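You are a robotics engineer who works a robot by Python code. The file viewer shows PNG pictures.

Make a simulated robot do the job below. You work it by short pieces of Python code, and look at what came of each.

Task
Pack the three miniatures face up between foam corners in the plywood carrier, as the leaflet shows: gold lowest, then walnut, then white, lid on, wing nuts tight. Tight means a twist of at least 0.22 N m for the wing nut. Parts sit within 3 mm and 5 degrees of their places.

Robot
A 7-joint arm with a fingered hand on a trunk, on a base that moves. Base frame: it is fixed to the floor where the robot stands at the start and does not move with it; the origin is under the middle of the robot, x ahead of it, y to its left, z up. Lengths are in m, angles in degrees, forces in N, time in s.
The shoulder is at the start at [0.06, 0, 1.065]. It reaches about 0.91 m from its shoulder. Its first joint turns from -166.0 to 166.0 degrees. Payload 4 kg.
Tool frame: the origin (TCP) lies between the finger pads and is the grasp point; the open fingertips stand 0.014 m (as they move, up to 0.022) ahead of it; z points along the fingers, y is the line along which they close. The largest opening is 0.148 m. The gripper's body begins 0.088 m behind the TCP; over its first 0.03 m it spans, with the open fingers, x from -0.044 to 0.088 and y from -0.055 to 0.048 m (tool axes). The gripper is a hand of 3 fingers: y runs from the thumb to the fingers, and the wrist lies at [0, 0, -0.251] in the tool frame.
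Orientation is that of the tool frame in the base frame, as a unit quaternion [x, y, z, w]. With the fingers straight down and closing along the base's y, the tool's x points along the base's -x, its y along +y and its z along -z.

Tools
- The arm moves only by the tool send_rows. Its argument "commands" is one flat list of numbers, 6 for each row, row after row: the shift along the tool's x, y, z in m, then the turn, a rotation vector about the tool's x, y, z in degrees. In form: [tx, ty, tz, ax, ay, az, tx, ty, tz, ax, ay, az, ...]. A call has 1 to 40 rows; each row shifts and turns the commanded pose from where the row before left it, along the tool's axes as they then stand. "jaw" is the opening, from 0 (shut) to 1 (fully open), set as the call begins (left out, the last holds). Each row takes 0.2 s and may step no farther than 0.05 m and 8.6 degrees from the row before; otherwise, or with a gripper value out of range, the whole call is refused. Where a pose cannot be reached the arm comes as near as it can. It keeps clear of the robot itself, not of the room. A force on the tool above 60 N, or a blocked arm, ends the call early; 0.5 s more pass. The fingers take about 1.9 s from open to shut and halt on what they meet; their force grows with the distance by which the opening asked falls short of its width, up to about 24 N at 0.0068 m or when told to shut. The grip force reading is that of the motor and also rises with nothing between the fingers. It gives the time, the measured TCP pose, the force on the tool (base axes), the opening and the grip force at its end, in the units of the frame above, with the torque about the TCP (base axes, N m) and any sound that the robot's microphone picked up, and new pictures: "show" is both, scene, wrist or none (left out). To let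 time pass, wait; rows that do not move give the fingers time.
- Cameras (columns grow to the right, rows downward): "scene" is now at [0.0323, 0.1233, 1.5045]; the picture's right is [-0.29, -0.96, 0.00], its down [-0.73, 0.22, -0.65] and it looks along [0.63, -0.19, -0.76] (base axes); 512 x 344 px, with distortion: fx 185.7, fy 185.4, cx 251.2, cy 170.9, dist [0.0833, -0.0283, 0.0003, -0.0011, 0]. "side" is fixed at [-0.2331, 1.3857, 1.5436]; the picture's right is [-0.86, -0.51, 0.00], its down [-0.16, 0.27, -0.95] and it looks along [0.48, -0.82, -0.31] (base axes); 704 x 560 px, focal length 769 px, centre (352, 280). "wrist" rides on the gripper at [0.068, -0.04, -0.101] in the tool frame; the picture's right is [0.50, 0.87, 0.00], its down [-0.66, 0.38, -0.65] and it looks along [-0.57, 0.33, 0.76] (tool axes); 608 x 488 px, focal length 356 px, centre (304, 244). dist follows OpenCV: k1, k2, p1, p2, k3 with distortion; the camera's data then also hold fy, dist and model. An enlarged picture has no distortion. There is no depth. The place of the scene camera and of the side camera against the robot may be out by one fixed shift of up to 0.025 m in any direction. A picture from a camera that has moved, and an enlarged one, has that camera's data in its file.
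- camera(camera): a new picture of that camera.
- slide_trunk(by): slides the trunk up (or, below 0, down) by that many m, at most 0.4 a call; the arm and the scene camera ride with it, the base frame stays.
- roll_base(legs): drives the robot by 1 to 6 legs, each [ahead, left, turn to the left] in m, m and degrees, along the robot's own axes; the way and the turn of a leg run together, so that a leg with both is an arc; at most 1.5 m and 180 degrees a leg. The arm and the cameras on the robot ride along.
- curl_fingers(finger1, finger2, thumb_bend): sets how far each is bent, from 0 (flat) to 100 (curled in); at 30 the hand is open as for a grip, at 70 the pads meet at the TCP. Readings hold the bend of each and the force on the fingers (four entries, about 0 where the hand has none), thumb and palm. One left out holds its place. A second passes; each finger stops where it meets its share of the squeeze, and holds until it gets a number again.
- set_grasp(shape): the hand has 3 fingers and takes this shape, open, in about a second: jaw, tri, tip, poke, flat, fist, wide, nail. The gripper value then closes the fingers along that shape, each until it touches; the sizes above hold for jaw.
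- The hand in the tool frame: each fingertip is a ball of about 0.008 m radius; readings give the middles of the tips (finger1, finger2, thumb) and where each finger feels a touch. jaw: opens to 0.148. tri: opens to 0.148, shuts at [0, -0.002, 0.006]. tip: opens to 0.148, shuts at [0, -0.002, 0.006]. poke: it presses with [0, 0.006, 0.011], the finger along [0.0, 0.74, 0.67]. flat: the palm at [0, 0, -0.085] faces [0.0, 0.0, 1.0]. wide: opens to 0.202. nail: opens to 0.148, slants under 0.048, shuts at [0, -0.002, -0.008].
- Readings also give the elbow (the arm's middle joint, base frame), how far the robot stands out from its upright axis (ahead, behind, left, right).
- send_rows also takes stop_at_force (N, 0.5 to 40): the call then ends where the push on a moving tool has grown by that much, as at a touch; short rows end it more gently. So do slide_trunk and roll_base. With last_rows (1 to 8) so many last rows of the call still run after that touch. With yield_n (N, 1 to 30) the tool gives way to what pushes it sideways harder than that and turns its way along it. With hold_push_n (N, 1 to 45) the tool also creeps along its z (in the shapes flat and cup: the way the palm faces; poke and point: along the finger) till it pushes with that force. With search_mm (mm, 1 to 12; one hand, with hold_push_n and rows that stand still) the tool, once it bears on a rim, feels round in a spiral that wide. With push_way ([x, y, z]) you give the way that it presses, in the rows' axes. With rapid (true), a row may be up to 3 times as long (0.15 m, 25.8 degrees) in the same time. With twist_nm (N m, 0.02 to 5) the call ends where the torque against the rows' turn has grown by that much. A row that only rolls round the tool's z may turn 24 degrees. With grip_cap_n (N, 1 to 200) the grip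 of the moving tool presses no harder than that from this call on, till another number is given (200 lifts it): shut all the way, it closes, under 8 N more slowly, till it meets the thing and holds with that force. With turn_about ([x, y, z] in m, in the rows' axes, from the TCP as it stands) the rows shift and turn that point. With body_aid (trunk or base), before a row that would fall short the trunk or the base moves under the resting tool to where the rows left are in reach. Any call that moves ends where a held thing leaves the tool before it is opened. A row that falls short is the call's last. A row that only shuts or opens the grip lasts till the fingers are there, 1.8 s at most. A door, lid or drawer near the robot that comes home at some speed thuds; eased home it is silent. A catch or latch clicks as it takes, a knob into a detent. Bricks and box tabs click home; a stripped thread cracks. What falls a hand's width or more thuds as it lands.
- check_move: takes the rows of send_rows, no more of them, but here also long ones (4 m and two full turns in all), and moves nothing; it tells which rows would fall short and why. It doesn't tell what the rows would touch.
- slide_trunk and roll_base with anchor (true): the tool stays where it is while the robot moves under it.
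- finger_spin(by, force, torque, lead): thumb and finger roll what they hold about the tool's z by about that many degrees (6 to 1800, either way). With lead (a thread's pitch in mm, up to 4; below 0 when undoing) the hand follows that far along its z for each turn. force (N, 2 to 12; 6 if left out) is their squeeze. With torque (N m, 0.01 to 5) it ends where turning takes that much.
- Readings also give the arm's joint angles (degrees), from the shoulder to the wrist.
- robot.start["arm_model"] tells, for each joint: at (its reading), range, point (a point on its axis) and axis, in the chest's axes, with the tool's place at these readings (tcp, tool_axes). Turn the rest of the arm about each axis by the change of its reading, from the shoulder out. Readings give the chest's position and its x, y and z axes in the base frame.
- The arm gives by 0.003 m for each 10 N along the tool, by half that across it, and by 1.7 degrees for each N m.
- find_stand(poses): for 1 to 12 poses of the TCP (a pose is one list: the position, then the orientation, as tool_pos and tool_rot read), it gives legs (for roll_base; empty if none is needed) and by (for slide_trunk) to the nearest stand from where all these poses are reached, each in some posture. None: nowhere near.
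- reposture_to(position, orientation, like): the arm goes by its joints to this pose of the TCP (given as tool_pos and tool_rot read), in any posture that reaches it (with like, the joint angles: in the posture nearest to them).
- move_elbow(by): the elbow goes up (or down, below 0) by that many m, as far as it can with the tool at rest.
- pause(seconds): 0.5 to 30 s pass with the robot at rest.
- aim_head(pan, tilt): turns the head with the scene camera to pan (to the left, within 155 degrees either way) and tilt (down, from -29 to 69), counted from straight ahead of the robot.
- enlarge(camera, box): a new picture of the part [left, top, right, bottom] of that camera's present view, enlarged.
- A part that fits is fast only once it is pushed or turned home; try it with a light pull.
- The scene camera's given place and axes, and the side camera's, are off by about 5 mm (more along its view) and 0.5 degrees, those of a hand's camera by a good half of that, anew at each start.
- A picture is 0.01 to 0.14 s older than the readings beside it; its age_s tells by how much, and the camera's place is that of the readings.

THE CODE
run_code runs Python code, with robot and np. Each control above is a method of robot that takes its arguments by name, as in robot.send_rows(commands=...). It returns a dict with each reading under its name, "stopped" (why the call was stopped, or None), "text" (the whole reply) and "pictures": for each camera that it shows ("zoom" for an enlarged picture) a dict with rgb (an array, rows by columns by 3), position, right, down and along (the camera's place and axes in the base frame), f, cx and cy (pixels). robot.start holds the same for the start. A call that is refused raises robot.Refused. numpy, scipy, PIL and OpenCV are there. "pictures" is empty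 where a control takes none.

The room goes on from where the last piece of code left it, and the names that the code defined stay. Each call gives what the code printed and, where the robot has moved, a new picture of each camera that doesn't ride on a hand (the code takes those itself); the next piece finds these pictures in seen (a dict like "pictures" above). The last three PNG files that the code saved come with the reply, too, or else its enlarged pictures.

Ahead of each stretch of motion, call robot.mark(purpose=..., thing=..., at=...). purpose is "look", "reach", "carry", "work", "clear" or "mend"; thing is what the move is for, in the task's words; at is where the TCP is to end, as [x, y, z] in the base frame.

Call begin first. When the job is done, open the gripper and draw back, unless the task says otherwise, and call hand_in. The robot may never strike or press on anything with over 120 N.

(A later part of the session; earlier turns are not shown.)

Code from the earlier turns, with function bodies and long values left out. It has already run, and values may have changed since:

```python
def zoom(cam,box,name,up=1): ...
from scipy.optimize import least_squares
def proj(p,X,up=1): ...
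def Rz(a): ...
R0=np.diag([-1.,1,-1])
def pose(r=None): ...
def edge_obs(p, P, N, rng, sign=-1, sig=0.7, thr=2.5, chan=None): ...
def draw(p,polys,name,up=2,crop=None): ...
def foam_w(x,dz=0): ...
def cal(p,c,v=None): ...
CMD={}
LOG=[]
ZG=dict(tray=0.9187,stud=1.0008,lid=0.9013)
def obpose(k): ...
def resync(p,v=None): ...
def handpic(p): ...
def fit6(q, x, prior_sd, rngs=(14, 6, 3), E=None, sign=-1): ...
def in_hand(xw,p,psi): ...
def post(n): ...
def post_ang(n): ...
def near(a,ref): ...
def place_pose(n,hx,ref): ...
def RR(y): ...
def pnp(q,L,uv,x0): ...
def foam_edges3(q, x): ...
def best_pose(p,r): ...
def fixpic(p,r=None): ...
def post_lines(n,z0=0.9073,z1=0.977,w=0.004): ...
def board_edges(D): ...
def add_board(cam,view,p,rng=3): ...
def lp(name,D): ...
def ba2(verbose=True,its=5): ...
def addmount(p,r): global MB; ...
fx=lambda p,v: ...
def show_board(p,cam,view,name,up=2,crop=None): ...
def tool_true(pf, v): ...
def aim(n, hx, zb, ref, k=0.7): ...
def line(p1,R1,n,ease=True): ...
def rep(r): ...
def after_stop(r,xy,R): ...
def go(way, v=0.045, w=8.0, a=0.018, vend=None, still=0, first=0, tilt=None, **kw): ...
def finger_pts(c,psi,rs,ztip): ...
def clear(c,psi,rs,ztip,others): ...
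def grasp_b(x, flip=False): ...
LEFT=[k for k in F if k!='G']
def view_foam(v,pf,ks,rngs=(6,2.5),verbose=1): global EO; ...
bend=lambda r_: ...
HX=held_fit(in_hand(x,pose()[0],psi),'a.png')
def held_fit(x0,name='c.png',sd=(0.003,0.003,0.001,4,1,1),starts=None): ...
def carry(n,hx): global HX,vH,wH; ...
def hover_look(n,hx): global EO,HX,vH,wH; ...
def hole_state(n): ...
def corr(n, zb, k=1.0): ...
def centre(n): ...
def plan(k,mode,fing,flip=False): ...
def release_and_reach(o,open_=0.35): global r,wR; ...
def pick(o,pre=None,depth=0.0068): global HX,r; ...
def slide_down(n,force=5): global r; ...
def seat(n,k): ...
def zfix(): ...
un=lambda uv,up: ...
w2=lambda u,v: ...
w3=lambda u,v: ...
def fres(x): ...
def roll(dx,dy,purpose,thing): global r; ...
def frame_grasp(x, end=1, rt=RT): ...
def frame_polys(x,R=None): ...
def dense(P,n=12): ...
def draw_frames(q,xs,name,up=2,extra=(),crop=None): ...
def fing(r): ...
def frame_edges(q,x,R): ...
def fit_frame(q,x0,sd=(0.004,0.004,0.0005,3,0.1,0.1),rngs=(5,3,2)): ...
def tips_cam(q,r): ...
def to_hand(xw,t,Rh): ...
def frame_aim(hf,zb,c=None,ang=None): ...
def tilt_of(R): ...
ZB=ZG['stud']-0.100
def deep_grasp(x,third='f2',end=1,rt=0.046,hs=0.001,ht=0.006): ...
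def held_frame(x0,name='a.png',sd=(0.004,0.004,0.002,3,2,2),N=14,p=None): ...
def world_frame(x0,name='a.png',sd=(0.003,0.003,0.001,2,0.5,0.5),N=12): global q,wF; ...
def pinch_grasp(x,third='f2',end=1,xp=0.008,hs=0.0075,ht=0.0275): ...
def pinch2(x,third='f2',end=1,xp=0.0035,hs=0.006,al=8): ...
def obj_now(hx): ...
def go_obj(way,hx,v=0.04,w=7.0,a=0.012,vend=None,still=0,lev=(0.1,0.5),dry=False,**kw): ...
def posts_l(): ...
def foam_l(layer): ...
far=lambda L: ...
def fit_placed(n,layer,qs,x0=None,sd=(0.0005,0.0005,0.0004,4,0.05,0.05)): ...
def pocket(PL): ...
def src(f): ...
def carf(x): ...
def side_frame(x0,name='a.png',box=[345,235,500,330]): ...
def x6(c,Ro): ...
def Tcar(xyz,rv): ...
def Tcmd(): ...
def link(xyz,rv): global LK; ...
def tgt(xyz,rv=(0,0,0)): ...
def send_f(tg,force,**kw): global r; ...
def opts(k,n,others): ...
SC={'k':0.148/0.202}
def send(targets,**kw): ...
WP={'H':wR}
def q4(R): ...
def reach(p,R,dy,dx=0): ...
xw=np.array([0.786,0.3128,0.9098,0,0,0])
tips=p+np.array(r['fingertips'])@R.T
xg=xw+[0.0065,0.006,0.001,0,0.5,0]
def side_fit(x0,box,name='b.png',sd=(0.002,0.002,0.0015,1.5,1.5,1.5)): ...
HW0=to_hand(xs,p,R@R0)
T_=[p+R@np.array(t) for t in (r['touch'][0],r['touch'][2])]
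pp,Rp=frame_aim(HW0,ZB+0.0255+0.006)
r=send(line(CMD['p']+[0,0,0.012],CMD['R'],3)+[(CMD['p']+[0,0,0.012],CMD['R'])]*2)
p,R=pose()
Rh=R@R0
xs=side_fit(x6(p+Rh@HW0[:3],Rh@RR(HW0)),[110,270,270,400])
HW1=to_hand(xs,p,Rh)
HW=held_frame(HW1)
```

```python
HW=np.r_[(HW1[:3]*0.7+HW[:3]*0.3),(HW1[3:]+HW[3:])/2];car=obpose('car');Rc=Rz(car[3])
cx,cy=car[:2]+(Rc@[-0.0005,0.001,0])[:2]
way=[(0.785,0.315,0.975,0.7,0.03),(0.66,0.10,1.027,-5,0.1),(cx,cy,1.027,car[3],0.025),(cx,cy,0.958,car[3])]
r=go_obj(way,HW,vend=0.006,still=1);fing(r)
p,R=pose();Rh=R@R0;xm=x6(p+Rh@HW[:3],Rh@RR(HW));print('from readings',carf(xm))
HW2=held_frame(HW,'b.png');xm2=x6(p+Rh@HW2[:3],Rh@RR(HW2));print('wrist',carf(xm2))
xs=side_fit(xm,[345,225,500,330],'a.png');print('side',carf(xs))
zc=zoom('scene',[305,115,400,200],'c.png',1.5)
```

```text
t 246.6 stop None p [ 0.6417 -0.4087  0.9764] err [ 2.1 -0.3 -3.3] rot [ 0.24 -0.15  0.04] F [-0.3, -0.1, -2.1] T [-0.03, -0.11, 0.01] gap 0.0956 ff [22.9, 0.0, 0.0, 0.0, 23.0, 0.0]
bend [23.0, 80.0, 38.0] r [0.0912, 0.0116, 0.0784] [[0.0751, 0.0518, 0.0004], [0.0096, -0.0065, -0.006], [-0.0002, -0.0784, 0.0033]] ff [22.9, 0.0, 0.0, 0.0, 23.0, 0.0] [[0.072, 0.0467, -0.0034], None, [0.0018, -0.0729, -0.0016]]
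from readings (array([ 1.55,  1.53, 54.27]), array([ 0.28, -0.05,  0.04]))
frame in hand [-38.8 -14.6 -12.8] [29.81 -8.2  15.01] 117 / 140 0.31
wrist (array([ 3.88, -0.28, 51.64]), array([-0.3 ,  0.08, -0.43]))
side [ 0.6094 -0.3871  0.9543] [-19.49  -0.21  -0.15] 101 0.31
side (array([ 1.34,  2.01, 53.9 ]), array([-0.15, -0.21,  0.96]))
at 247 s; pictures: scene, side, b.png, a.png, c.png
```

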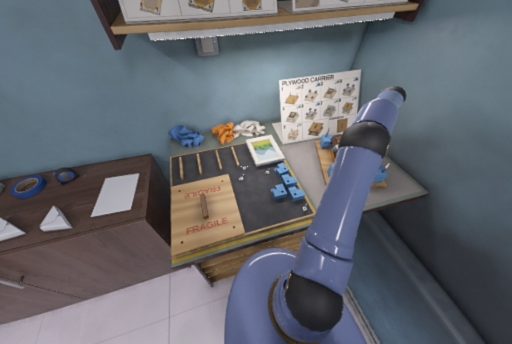

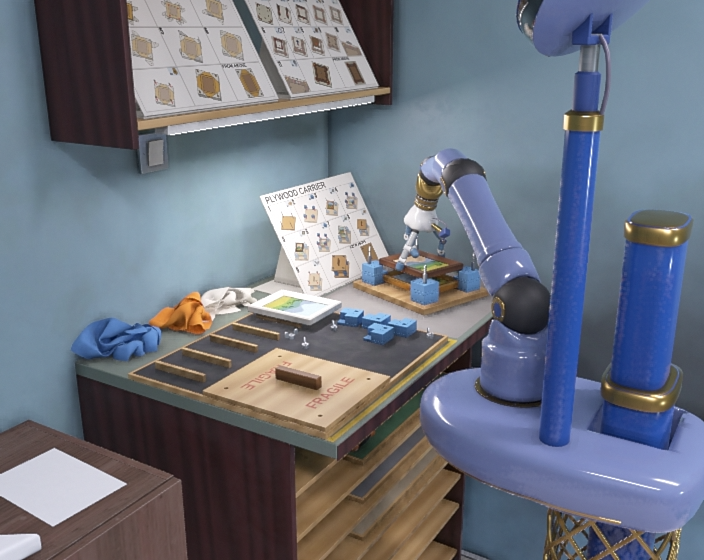

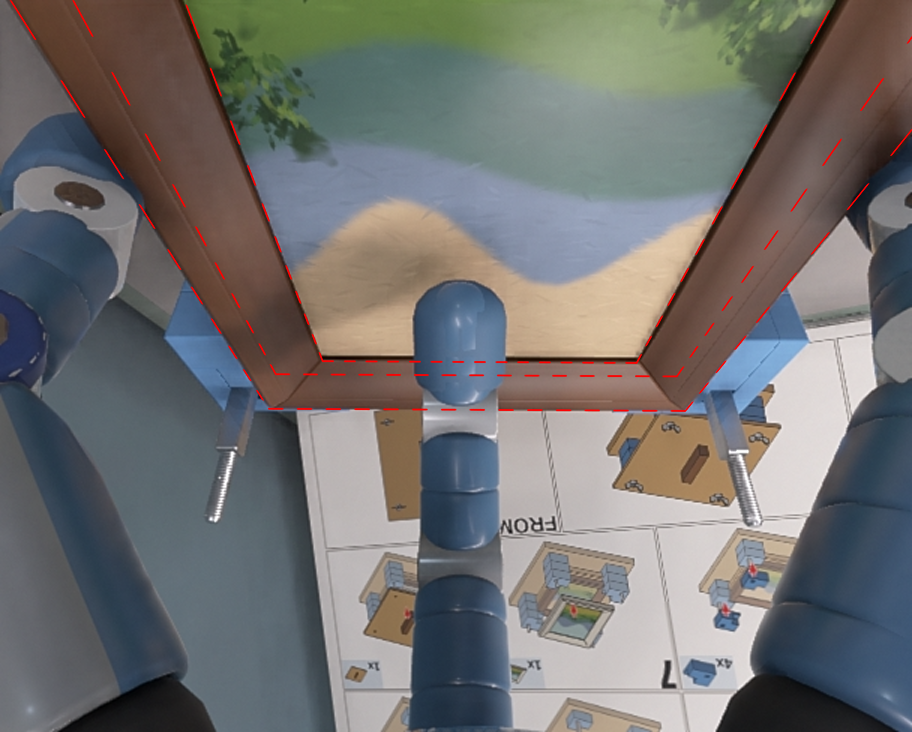

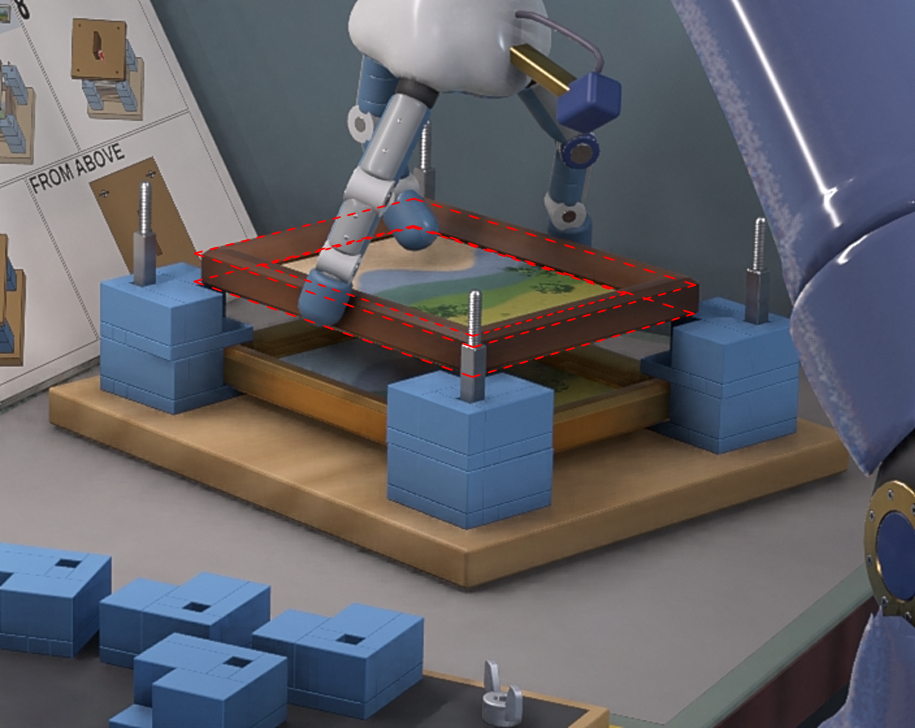

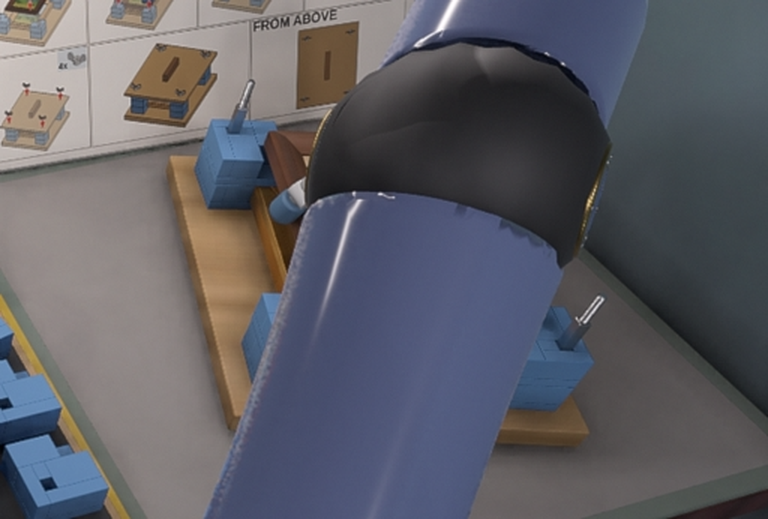

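```python
def joint_frame(x0,qs_,sd=(0.003,0.003,0.003,1.5,1.5,1.5),N=10,sg=None):
    best=None;rs=np.random.RandomState(2);x0=np.array(x0,float)
    for k in range(N):
        x=x0+(rs.randn(6)*[0.001,0.001,0.0007,0.4,0.3,0.3] if k else 0)
        for rng in (6,3,2):
            O=[]
            for q_ in qs_:
                R=RR(x);E=frame_edges(q_,x,R)
                c=R.T@(q_['position']-x[:3])
                if np.linalg.norm(c)>0.5:
                    V=[[sx*0.09,sy*0.07,h,-c[1]*sx*0+sx,sy,0] for sx,sy in((1,1),(-1,-1)) for h in np.linspace(0.002,0.012,8)];E=np.r_[E,V]
                O.append((q_,E)+edge_obs(q_,E[:,:3]@R.T+x[:3],E[:,3:6]@R.T,rng,sign=0,sig=0.9,thr=3))
            def f(y):
                R=RR(y);return np.r_[np.concatenate([((proj(q_,E[:,:3]@R.T+y[:3])-qq)*nn).sum(1)[ok] for q_,E,qq,nn,ok in O])/0.7,(y-x0)/np.array(sd)]
            s=least_squares(f,x,loss='cauchy',f_scale=1.0,x_scale=[1e-3]*3+[1]*3);x=s.x
        sc=(np.abs(s.fun[:-6])<1.2).sum()
        if best is None or sc>best[0]: best=(sc,x.copy(),len(s.fun)-6)
    print('joint',carf(best[1]),best[0],'/',best[2]);return best[1]
z=robot.enlarge(camera='side',box=[355,235,490,320])['pictures']['zoom'];qs=cal(z,'side','side0')
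wz=fixpic(robot.camera(camera='wrist')['pictures']['wrist']);qz=cal(wz,'wrist')
xj=joint_frame(xm,[qs]);xj=joint_frame(xm,[qs,qz])
PL={n:fit_placed(n,2,[qs],x0=np.r_[post(n)[:2],ZB+0.0513,post_ang(n),0,0]) for n in ('FL','NL','NR')};PL['FR']=np.r_[post('FR')[:2],ZB+0.0513,post_ang('FR')-1.1,0,0];pocket(PL)
PLs=posts_l() if callable(posts_l) else posts_l
draw_frames(qs,[(xj,RR(xj))],'a.png',1.8,extra=PLs+[foam_w(x) for x in PL.values()]);draw_frames(qz,[(xj,RR(xj))],'b.png',2,extra=PLs+[foam_w(PL[n]) for n in('FL','FR')])
```

```text
joint (array([ 3.34, -3.32, 51.56]), array([-0.35,  0.56, -0.41])) 104 / 120
joint (array([ 0.75, -0.7 , 52.55]), array([-0.3 ,  0.68, -0.43])) 187 / 224
FL off mm [1.17 0.48 1.19] ang 1.7 49
NL off mm [-0.06  2.9   2.26] ang 0.5 43
NR off mm [-0.62  0.06  1.03] ang -1.8 44
FL [[73.5, 70.9], [92.5, 71.4], [93.1, 52.4]]
NL [[-91.8, 54.9], [-92.0, 73.9], [-73.0, 74.1]]
NR [[-72.1, -72.4], [-91.1, -71.8], [-90.5, -52.8]]
FR [[91.7, -51.8], [91.4, -70.8], [72.4, -70.4]]
at 247 s; pictures: a.png, b.png
```

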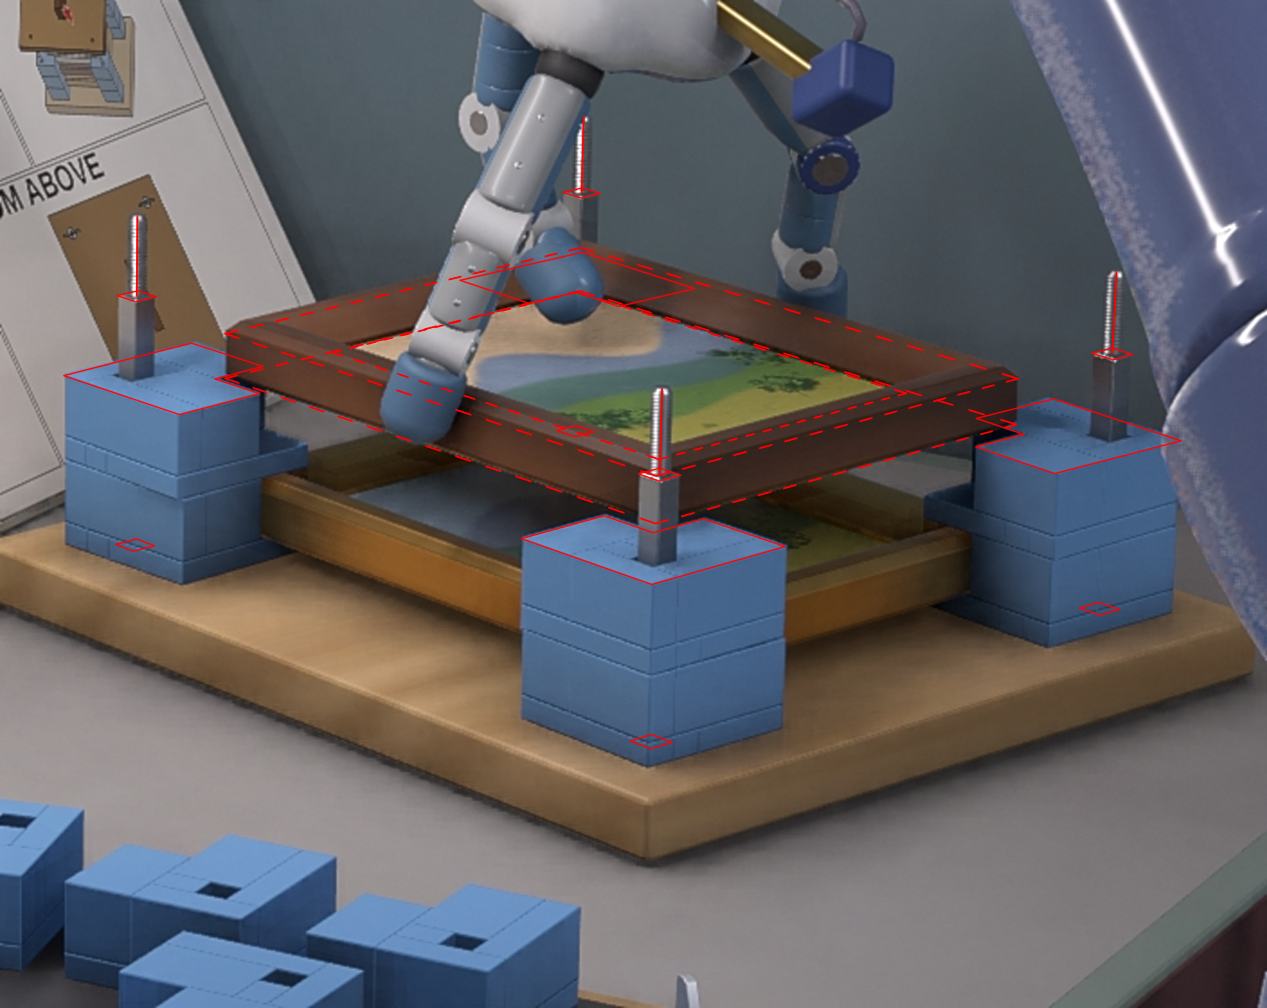

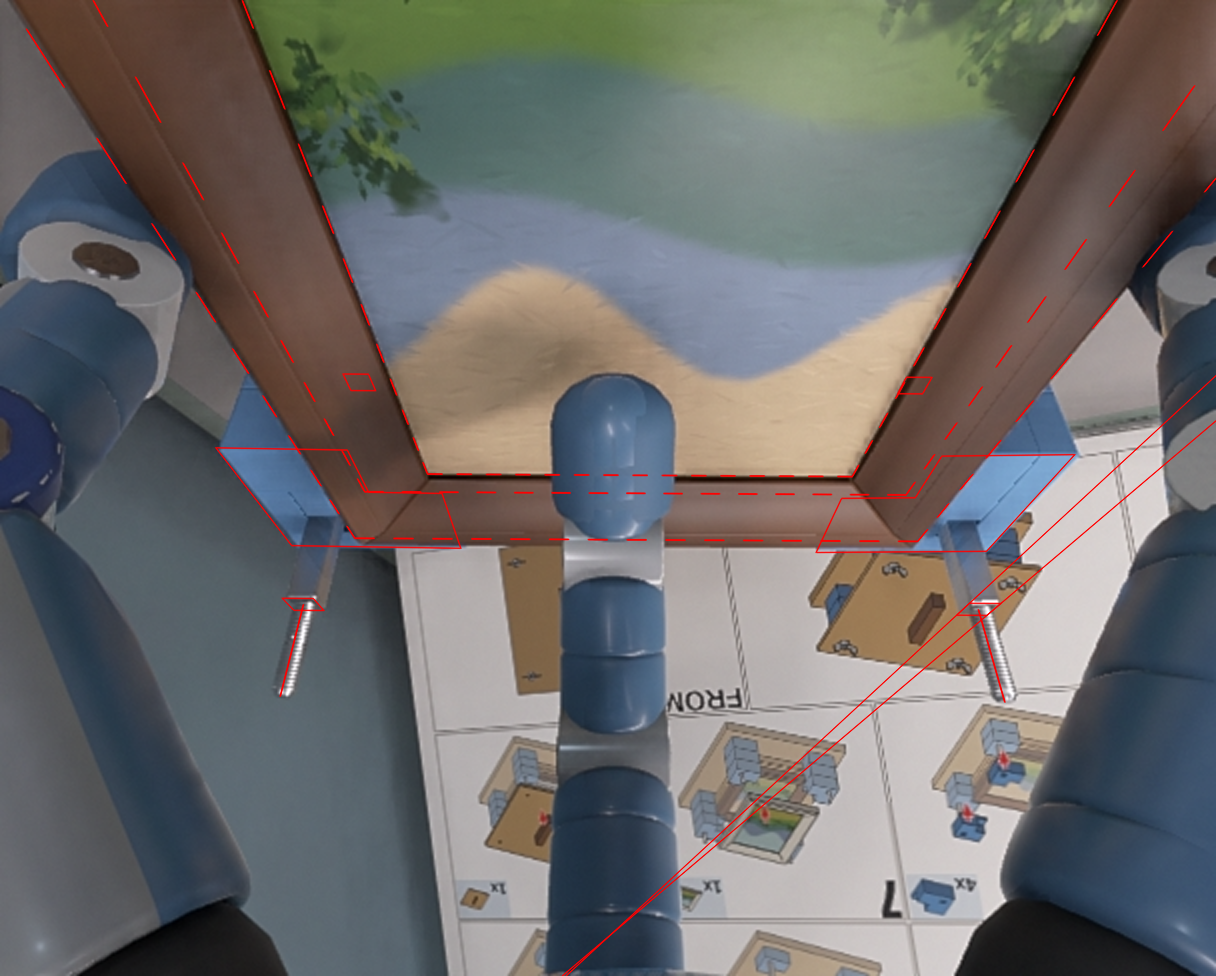

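```python
link((1.5,-1.5,52.4),(-0.3,0.4,-0.4))
tg=[tgt((1.0,-0.6,53.0),(-0.15,0.2,-0.2)),tgt((0.3,0.3,53.4),(0,0,0))];r=send(tg+tg[-1:]);rep(r)
def look_frame(hf,box=[355,235,490,320],zt=0.0513):
    global qs,qz
    p,R=pose();Rh=R@R0;xm=x6(p+Rh@hf[:3],Rh@RR(hf));print('from readings',carf(xm))
    z=robot.enlarge(camera='side',box=box)['pictures']['zoom'];qs=cal(z,'side','side0')
    wz=fixpic(robot.camera(camera='wrist')['pictures']['wrist']);qz=cal(wz,'wrist')
    xj=joint_frame(xm,[qs,qz]);PLs=posts_l() if callable(posts_l) else posts_l
    PLs=[P for P in PLs if ((np.atleast_2d(P)-qz['position'])@qz['along']).min()>0.03]
    draw_frames(qs,[(xj,RR(xj))],'a.png',1.8,extra=PLs);draw_frames(qz,[(xj,RR(xj))],'b.png',2,extra=PLs);return xj
HW=to_hand(xj,*(lambda pr:(pr[0],pr[1]@R0))(pose(LOG[-2][1])));print(HW)
xj=look_frame(HW)
```

```text
t 247.6 stop None p [ 0.6408 -0.4077  0.9768] err [ 1.8 -1.5 -4.1] rot [ 0.07 -0.43 -0.01] F [-0.3, 0.4, -2.0] T [-0.01, -0.07, 0.0] gap 0.0956 ff [22.9, 0.1, 0.0, 0.0, 23.0, 0.1]
[-0.0409 -0.0163 -0.0111 29.875  -8.5162 15.5206]
from readings (array([-0.18, -0.22, 52.49]), array([-0.08, -0.05, -0.02]))
joint (array([ 0.45,  0.46, 52.82]), array([-0.04,  0.15, -0.15])) 170 / 221
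at 248 s; pictures: scene, side, a.png, b.png
```

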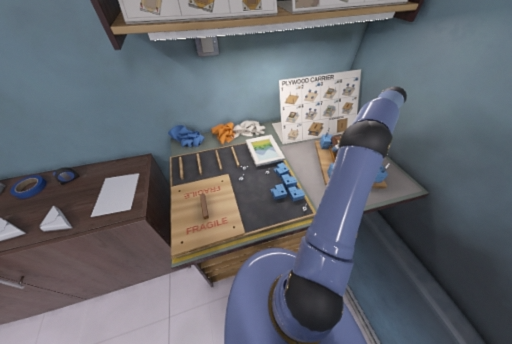

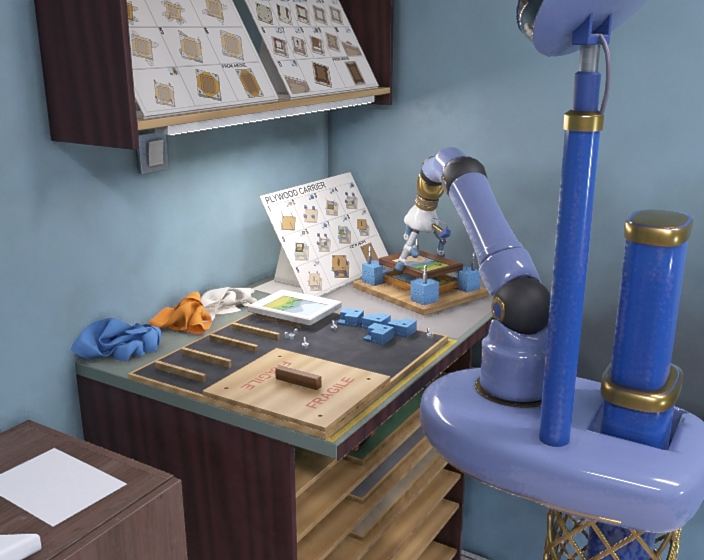

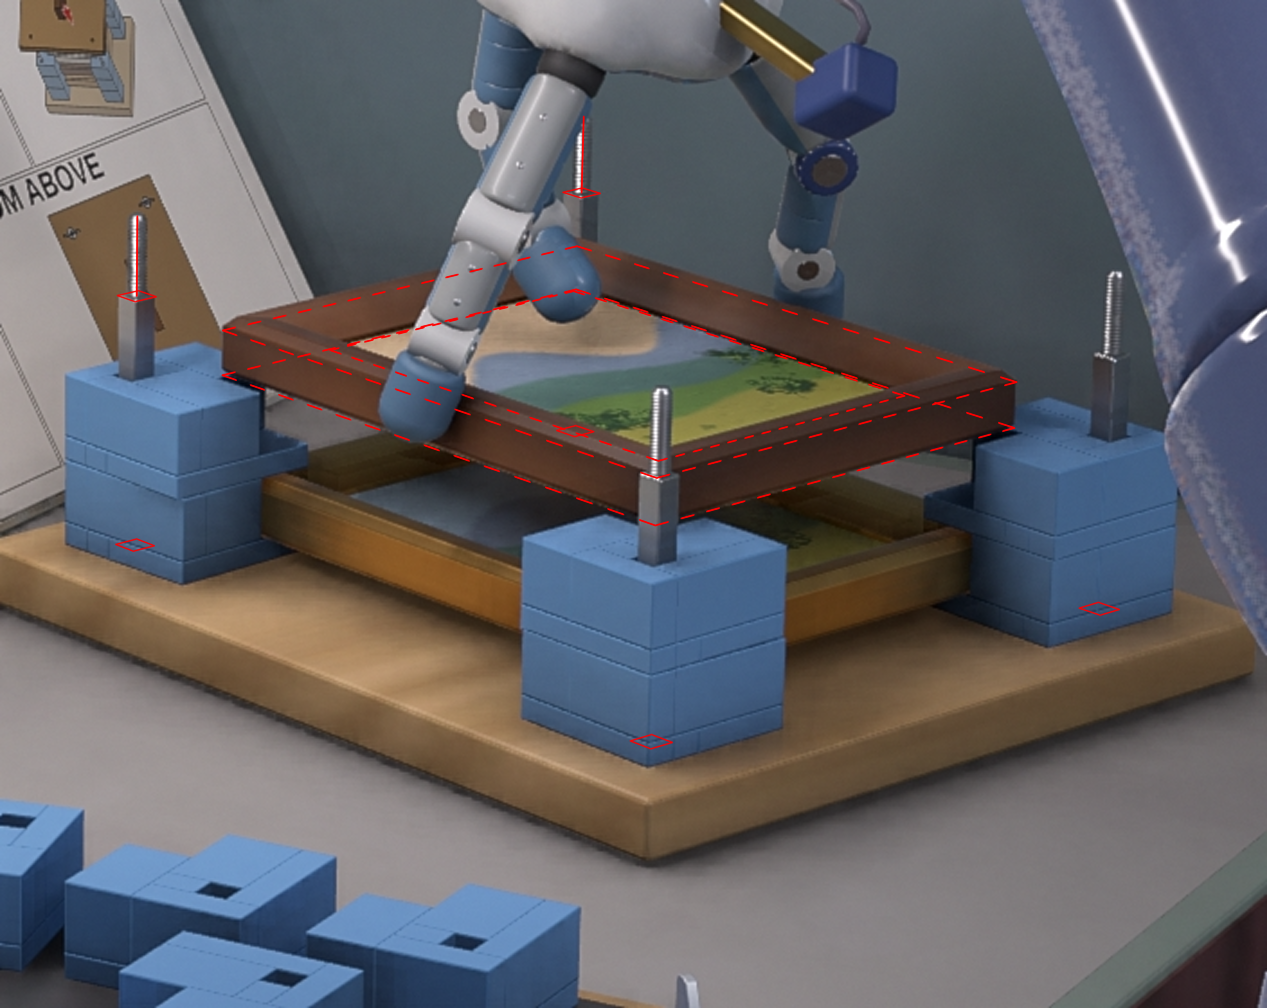

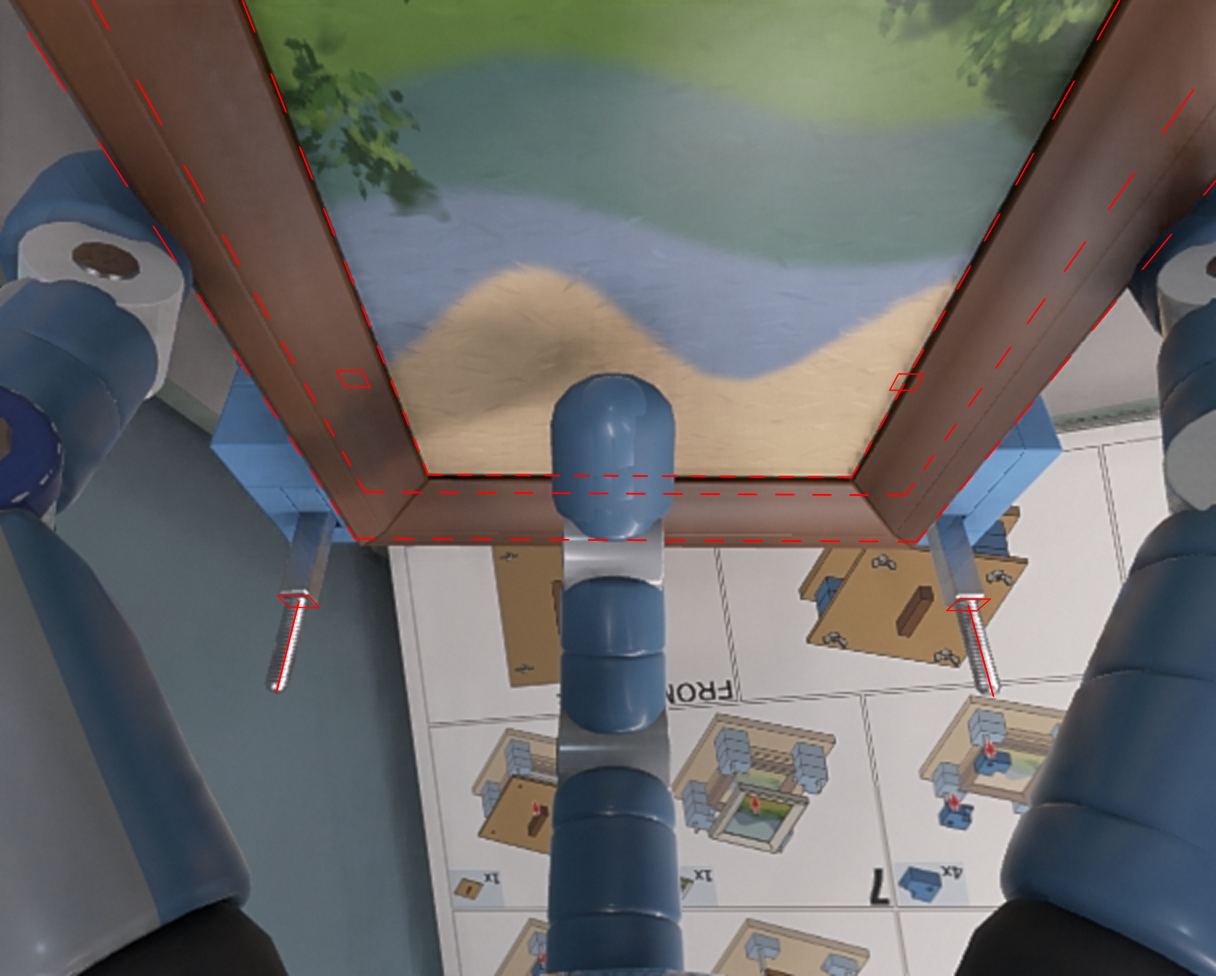

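```python
link((0.5,0.6,52.8),(0,0.1,-0.1))
tg=[tgt((0.5,0.3,z_)) for z_ in (51.5,49.5,46.5,42,37.5,34,32,30.5)]
r=send_f(tg,5);fing(r);xj=look_frame(HW)
```

```text
t 249.6 stop None p [ 0.641  -0.4074  0.9567] err [ 2.1 -1.  -2. ] rot [ 0.15 -0.23 -0.1 ] F [1.3, -1.1, 1.8] T [-0.05, 0.1, -0.01] gap 0.0956 ff [23.4, 0.0, 0.0, 0.0, 23.4, 0.1]
bend [23.0, 80.0, 38.0] r [0.0912, 0.0116, 0.0784] [[0.0751, 0.0518, 0.0004], [0.0096, -0.0065, -0.006], [-0.0002, -0.0784, 0.0033]] ff [23.4, 0.0, 0.0, 0.0, 23.4, 0.1] [[0.0722, 0.047, -0.0031], None, [0.0018, -0.0742, -0.0026]]
from readings (array([-0.14,  0.13, 32.46]), array([-0.07,  0.06, -0.02]))
joint (array([ 0.87,  1.39, 33.69]), array([-0.04,  0.98, -0.83])) 138 / 199
at 250 s; pictures: scene, side, a.png, b.png
```

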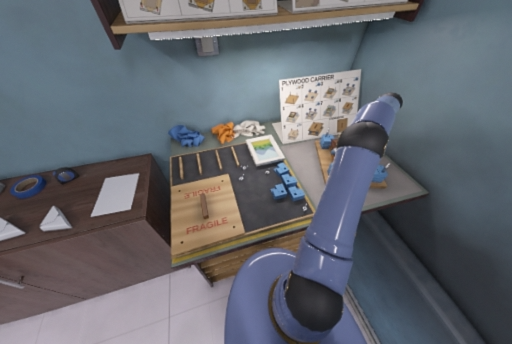

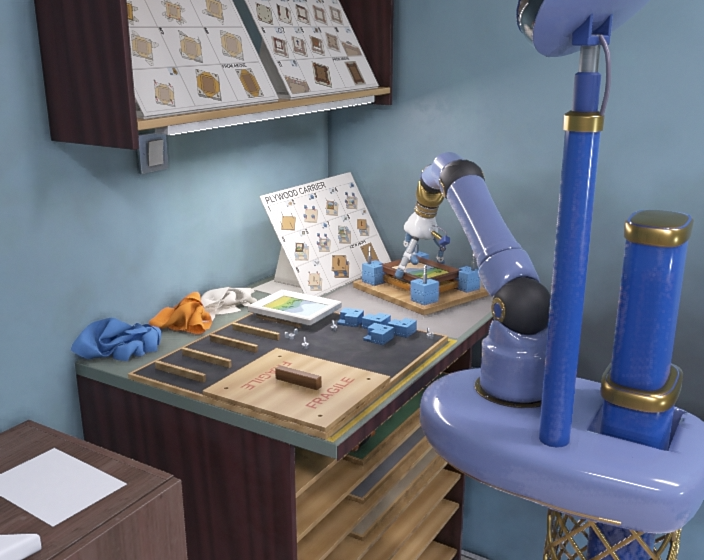

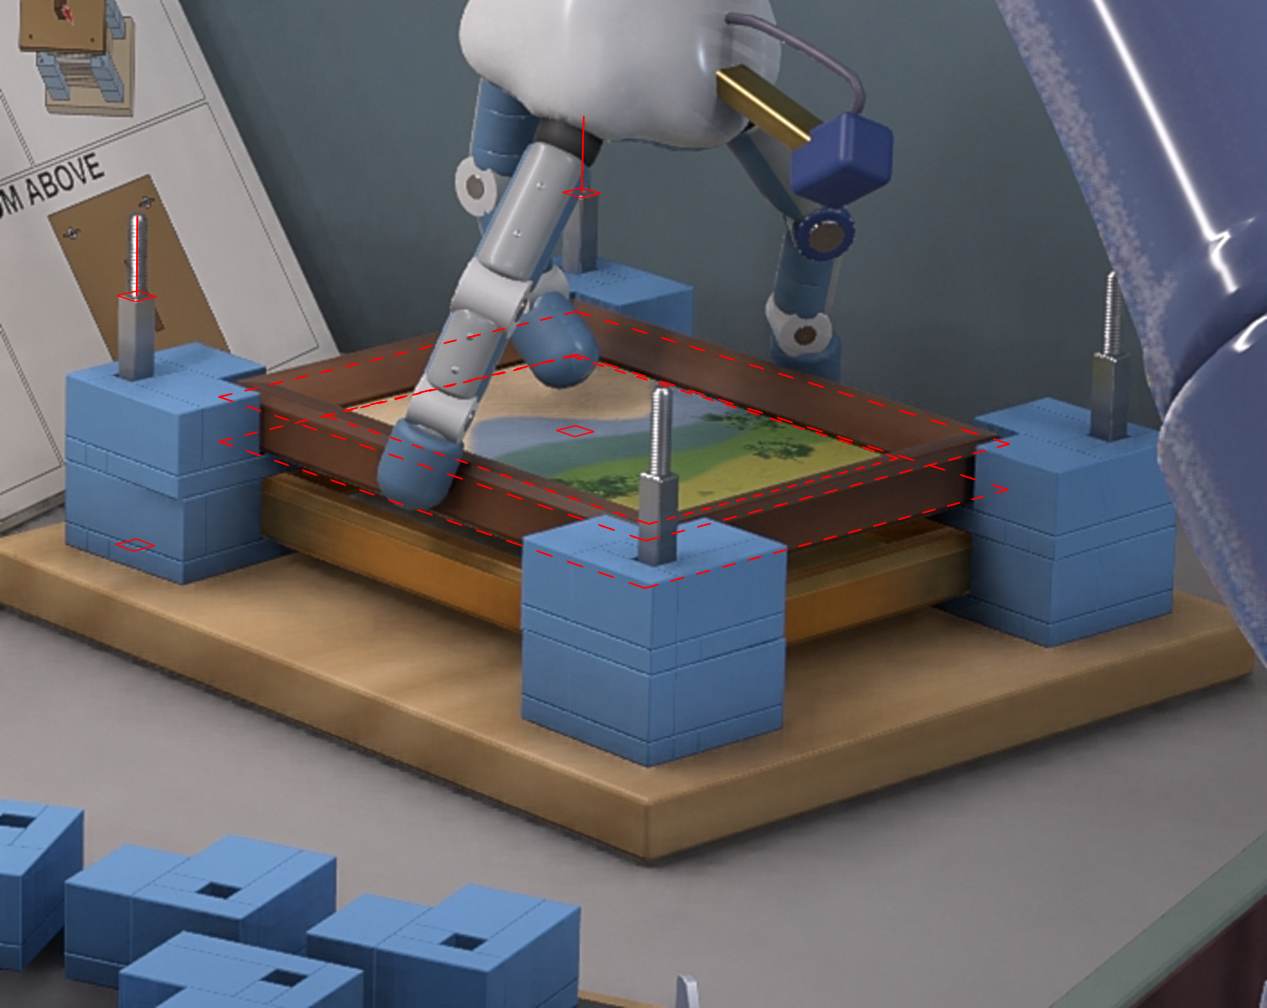

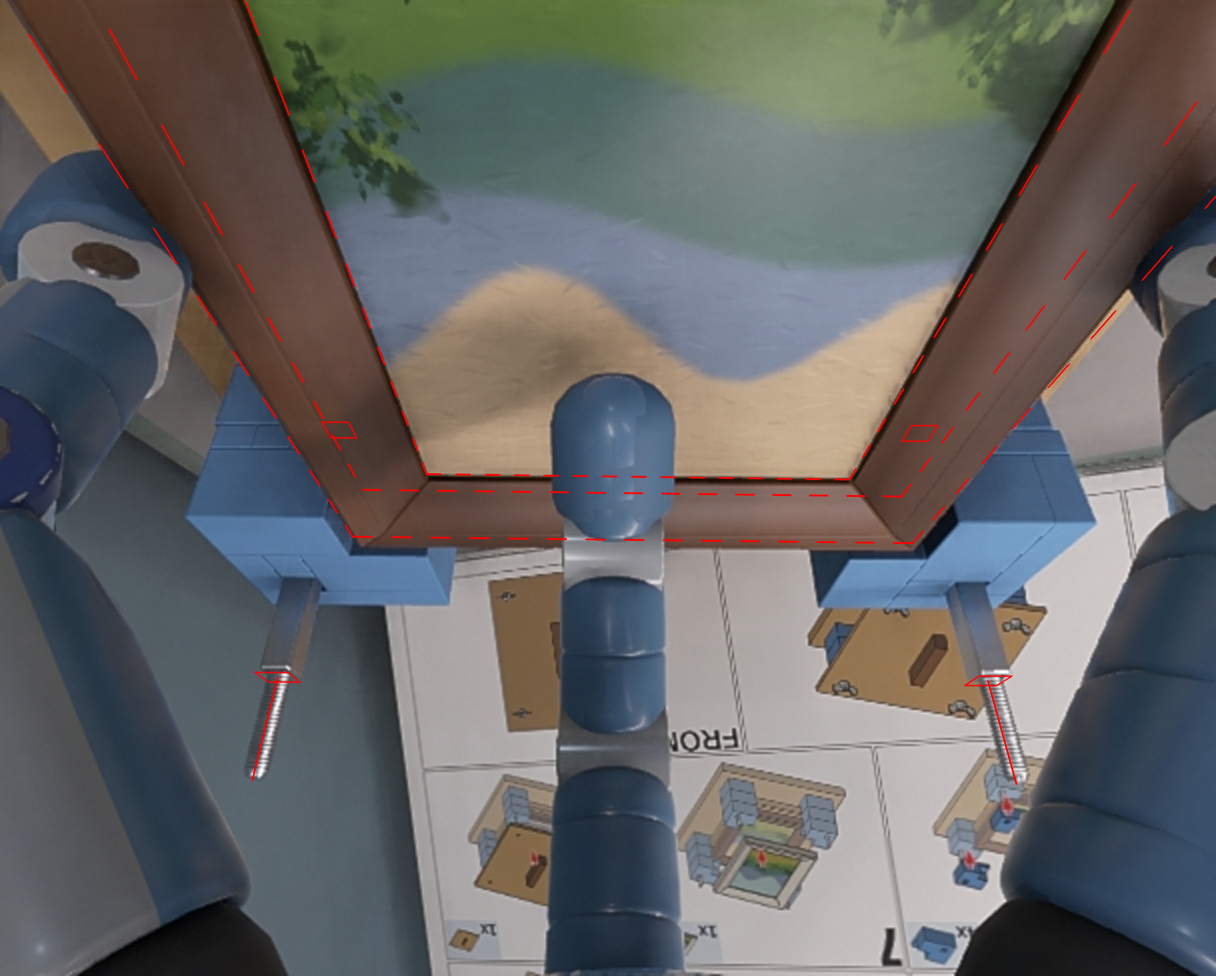

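```python
o=('I','b','f1',False);g,psi=plan(*o);p0=CMD['p'].copy();print(g,psi,clear(g,psi,[0.042]*3,ZG['tray']-0.0068,['J','K','L']))
robot.mark(purpose='clear',thing='walnut miniature',at=[float(p0[0]),float(p0[1]),float(p0[2]+0.035)])
r=send([(p0,CMD['R'])],jaw=0.87/SC['k']);rep(r);fing(r)
if max(r['finger forces'])<0.5 and r['finger_gap']>0.16:
    r=send(line(p0+[0,0,0.035],CMD['R'],3));rep(r)
    p0=CMD['p'].copy();y0=CMD['y']
    robot.mark(purpose='reach',thing='foam corner',at=[float(g[0]),float(g[1]),0.918])
    m=g[:2]+(p0[:2]-g[:2])*0.15
    way=[(p0[0],p0[1],1.065,y0,0.035),(m[0],m[1],1.04,psi+(y0-psi)*0.1,0.08),(g[0],g[1],0.985,psi,0.02),(g[0],g[1],0.955,psi)]
    r=go(way,jaw=0.46,grip_cap_n=10);fing(r)
    wR=fixpic(robot.camera(camera='wrist')['pictures']['wrist']);WP['I']=wR
    draw(cal(wR,'wrist'),[foam_w(obpose(k)) for k in LEFT if np.linalg.norm(obpose(k)[:2]-g[:2])<0.15],'a.png',1.5)
zc=zoom('scene',[305,115,400,200],'c.png',1.5)
```

```text
[ 0.5313 -0.0105  0.918 ] -60.6638669475588 {}
t 254.0 stop None p [ 0.6412 -0.4074  0.9567] err [ 2.3 -1.  -2. ] rot [ 0.22 -0.13 -0.21] F [0.5, -0.4, 0.5] T [0.01, -0.01, -0.02] gap 0.1755 ff [0.5, 0.0, 0.1, 0.0, 0.0, 0.0]
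bend [17.0, 19.0, 10.0] r [0.0981, 0.0958, 0.0958] [[0.0851, 0.0489, -0.0043], [-0.0829, 0.048, -0.0023], [0.0001, -0.0958, -0.0034]] ff [0.5, 0.0, 0.1, 0.0, 0.0, 0.0] [[0.0816, 0.0425, -0.0058], None, None]
at 254 s; pictures: scene, side, c.png
```

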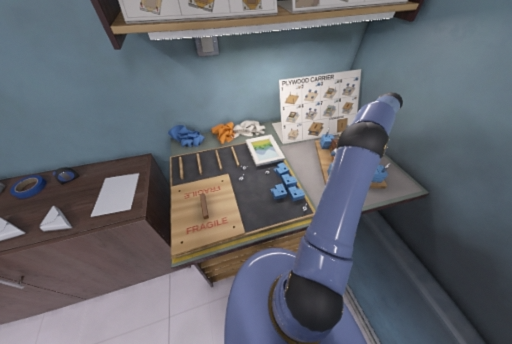

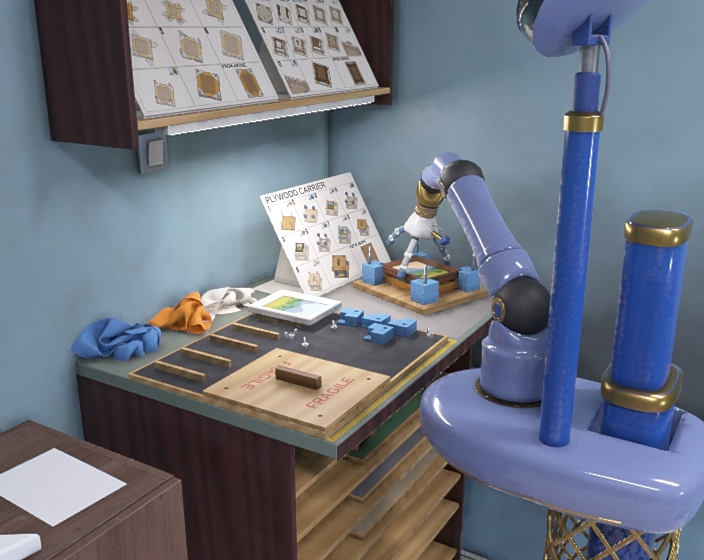

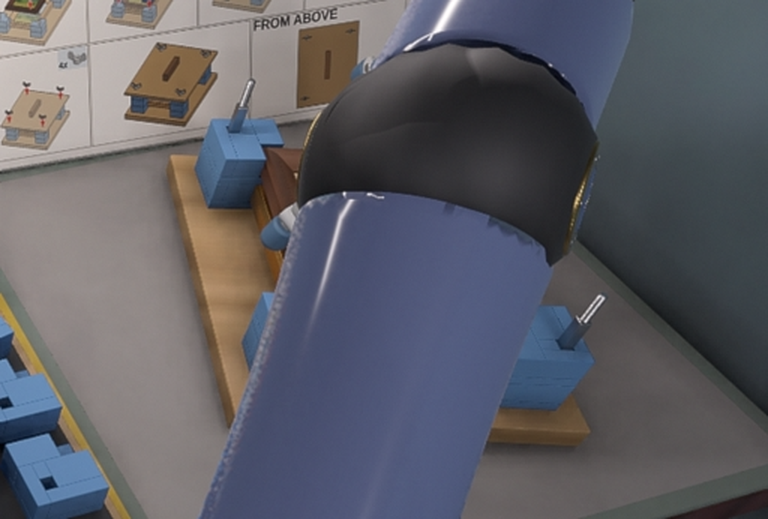

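```python
d=Rc@np.array([0,0.005,0])
r=send([(p0+d*0.6+[0,0,0.001],CMD['R']),(p0+d+[0,0,0.006],CMD['R']),(p0+d+[0,0,0.022],CMD['R']),(p0+d+[0,0,0.035],CMD['R'])]);rep(r)
p0=CMD['p'].copy();y0=CMD['y']
robot.mark(purpose='reach',thing='foam corner',at=[float(g[0]),float(g[1]),0.918])
m=g[:2]+(p0[:2]-g[:2])*0.15
way=[(p0[0],p0[1],1.065,y0,0.035),(m[0],m[1],1.04,psi+(y0-psi)*0.1,0.08),(g[0],g[1],0.985,psi,0.02),(g[0],g[1],0.955,psi)]
r=go(way,jaw=0.46,grip_cap_n=10);fing(r)
wR=fixpic(robot.camera(camera='wrist')['pictures']['wrist']);WP['I']=wR
draw(cal(wR,'wrist'),[foam_w(obpose(k)) for k in LEFT if np.linalg.norm(obpose(k)[:2]-g[:2])<0.15],'a.png',1.5)
zc=zoom('scene',[305,115,400,200],'c.png',1.5)
```

```text
t 255.2 stop None p [ 0.6428 -0.4028  0.9921] err [ 2.1 -1.1 -1.6] rot [ 0.07 -0.18 -0.22] F [0.2, -0.8, 0.6] T [0.0, -0.01, 0.02] gap 0.1752 ff [0.1, 0.0, 0.0, 0.1, 0.1, 0.0]
t 258.8 stop None p [ 0.5338 -0.0132  0.9536] err [ 2.5 -2.7 -1.4] rot [ 0.2  -0.12 -0.1 ] F [0.0, 0.7, -0.1] T [-0.02, 0.02, -0.03] gap 0.0683 ff [0.0, 0.1, 0.1, 0.0, 0.1, 0.1]
bend [52.0, 52.0, 51.0] r [0.0413, 0.0417, 0.0414] [[0.0356, 0.0209, 0.0065], [-0.0361, 0.0209, 0.0054], [-0.0003, -0.0414, 0.0049]] ff [0.0, 0.1, 0.1, 0.0, 0.1, 0.1] None
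at 259 s; pictures: scene, side, a.png, c.png
```

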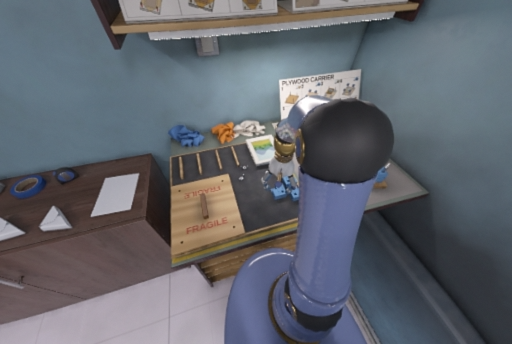

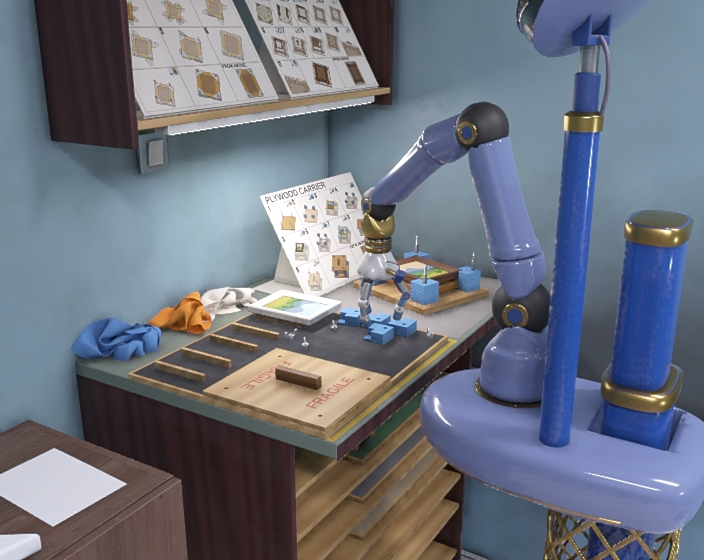

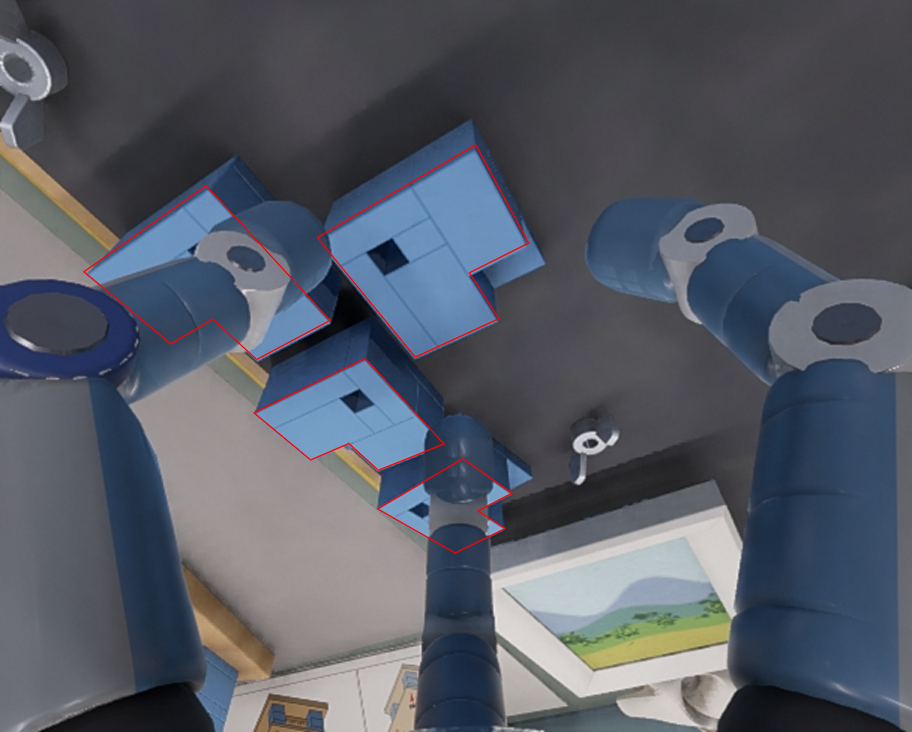

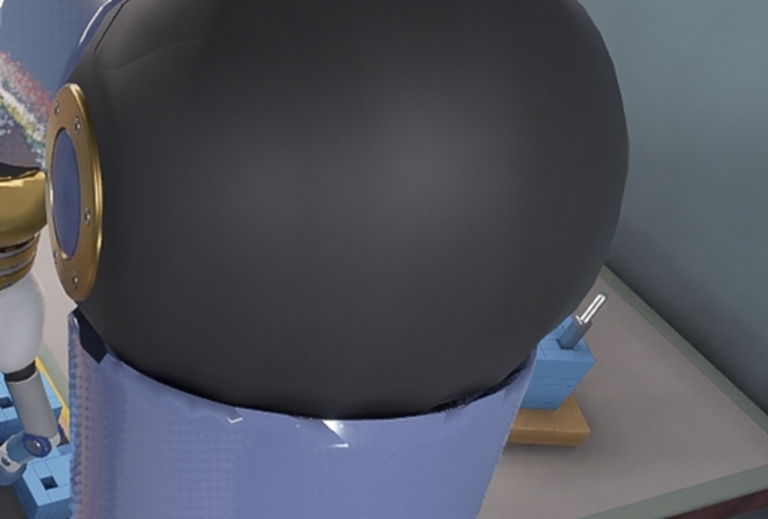

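```python
CMD['p']=CMD['p']+[0.0017,-0.0014,-0.0005]
zoom('side',[345,235,500,330],'d.png',1)
ok=pick(o);print(ok)
if ok:
    p1,R1=aim('NR',HX,ZG['stud']+0.025,None);print(reach(p1,R1,0))
    if reach(p1,R1,0)=='ok': carry('NR',HX)
```

```text
view [ 0.2 -0.7 -1.3 -0.1  0.  -0.2] err [-0.3 -0.5  0.2]
t 259.8 stop None p [ 0.5317 -0.0104  0.9161] err [ 0.1 -0.3 -0.8] rot [ 0.2  -0.12 -0.09] F [-0.5, -0.1, 1.2] T [0.03, -0.04, 0.01] gap 0.0683 ff [0.0, 0.0, 0.0, 0.1, 0.0, 0.0]
gap 0.0391 ff [0.0, 3.6, 0.1, 0.0, 3.5, 0.0] [[0.0231, 0.0126, 0.006], [-0.0318, 0.0178, 0.0057], [0.0001, -0.0362, 0.006]]
held [ 10.21 -18.13   1.01] [60.57 -0.41  0.17] 92 0.27
expected [  9.9 -19.    1.6] 60.0
False
at 261 s; pictures: scene, side, d.png, c.png
```

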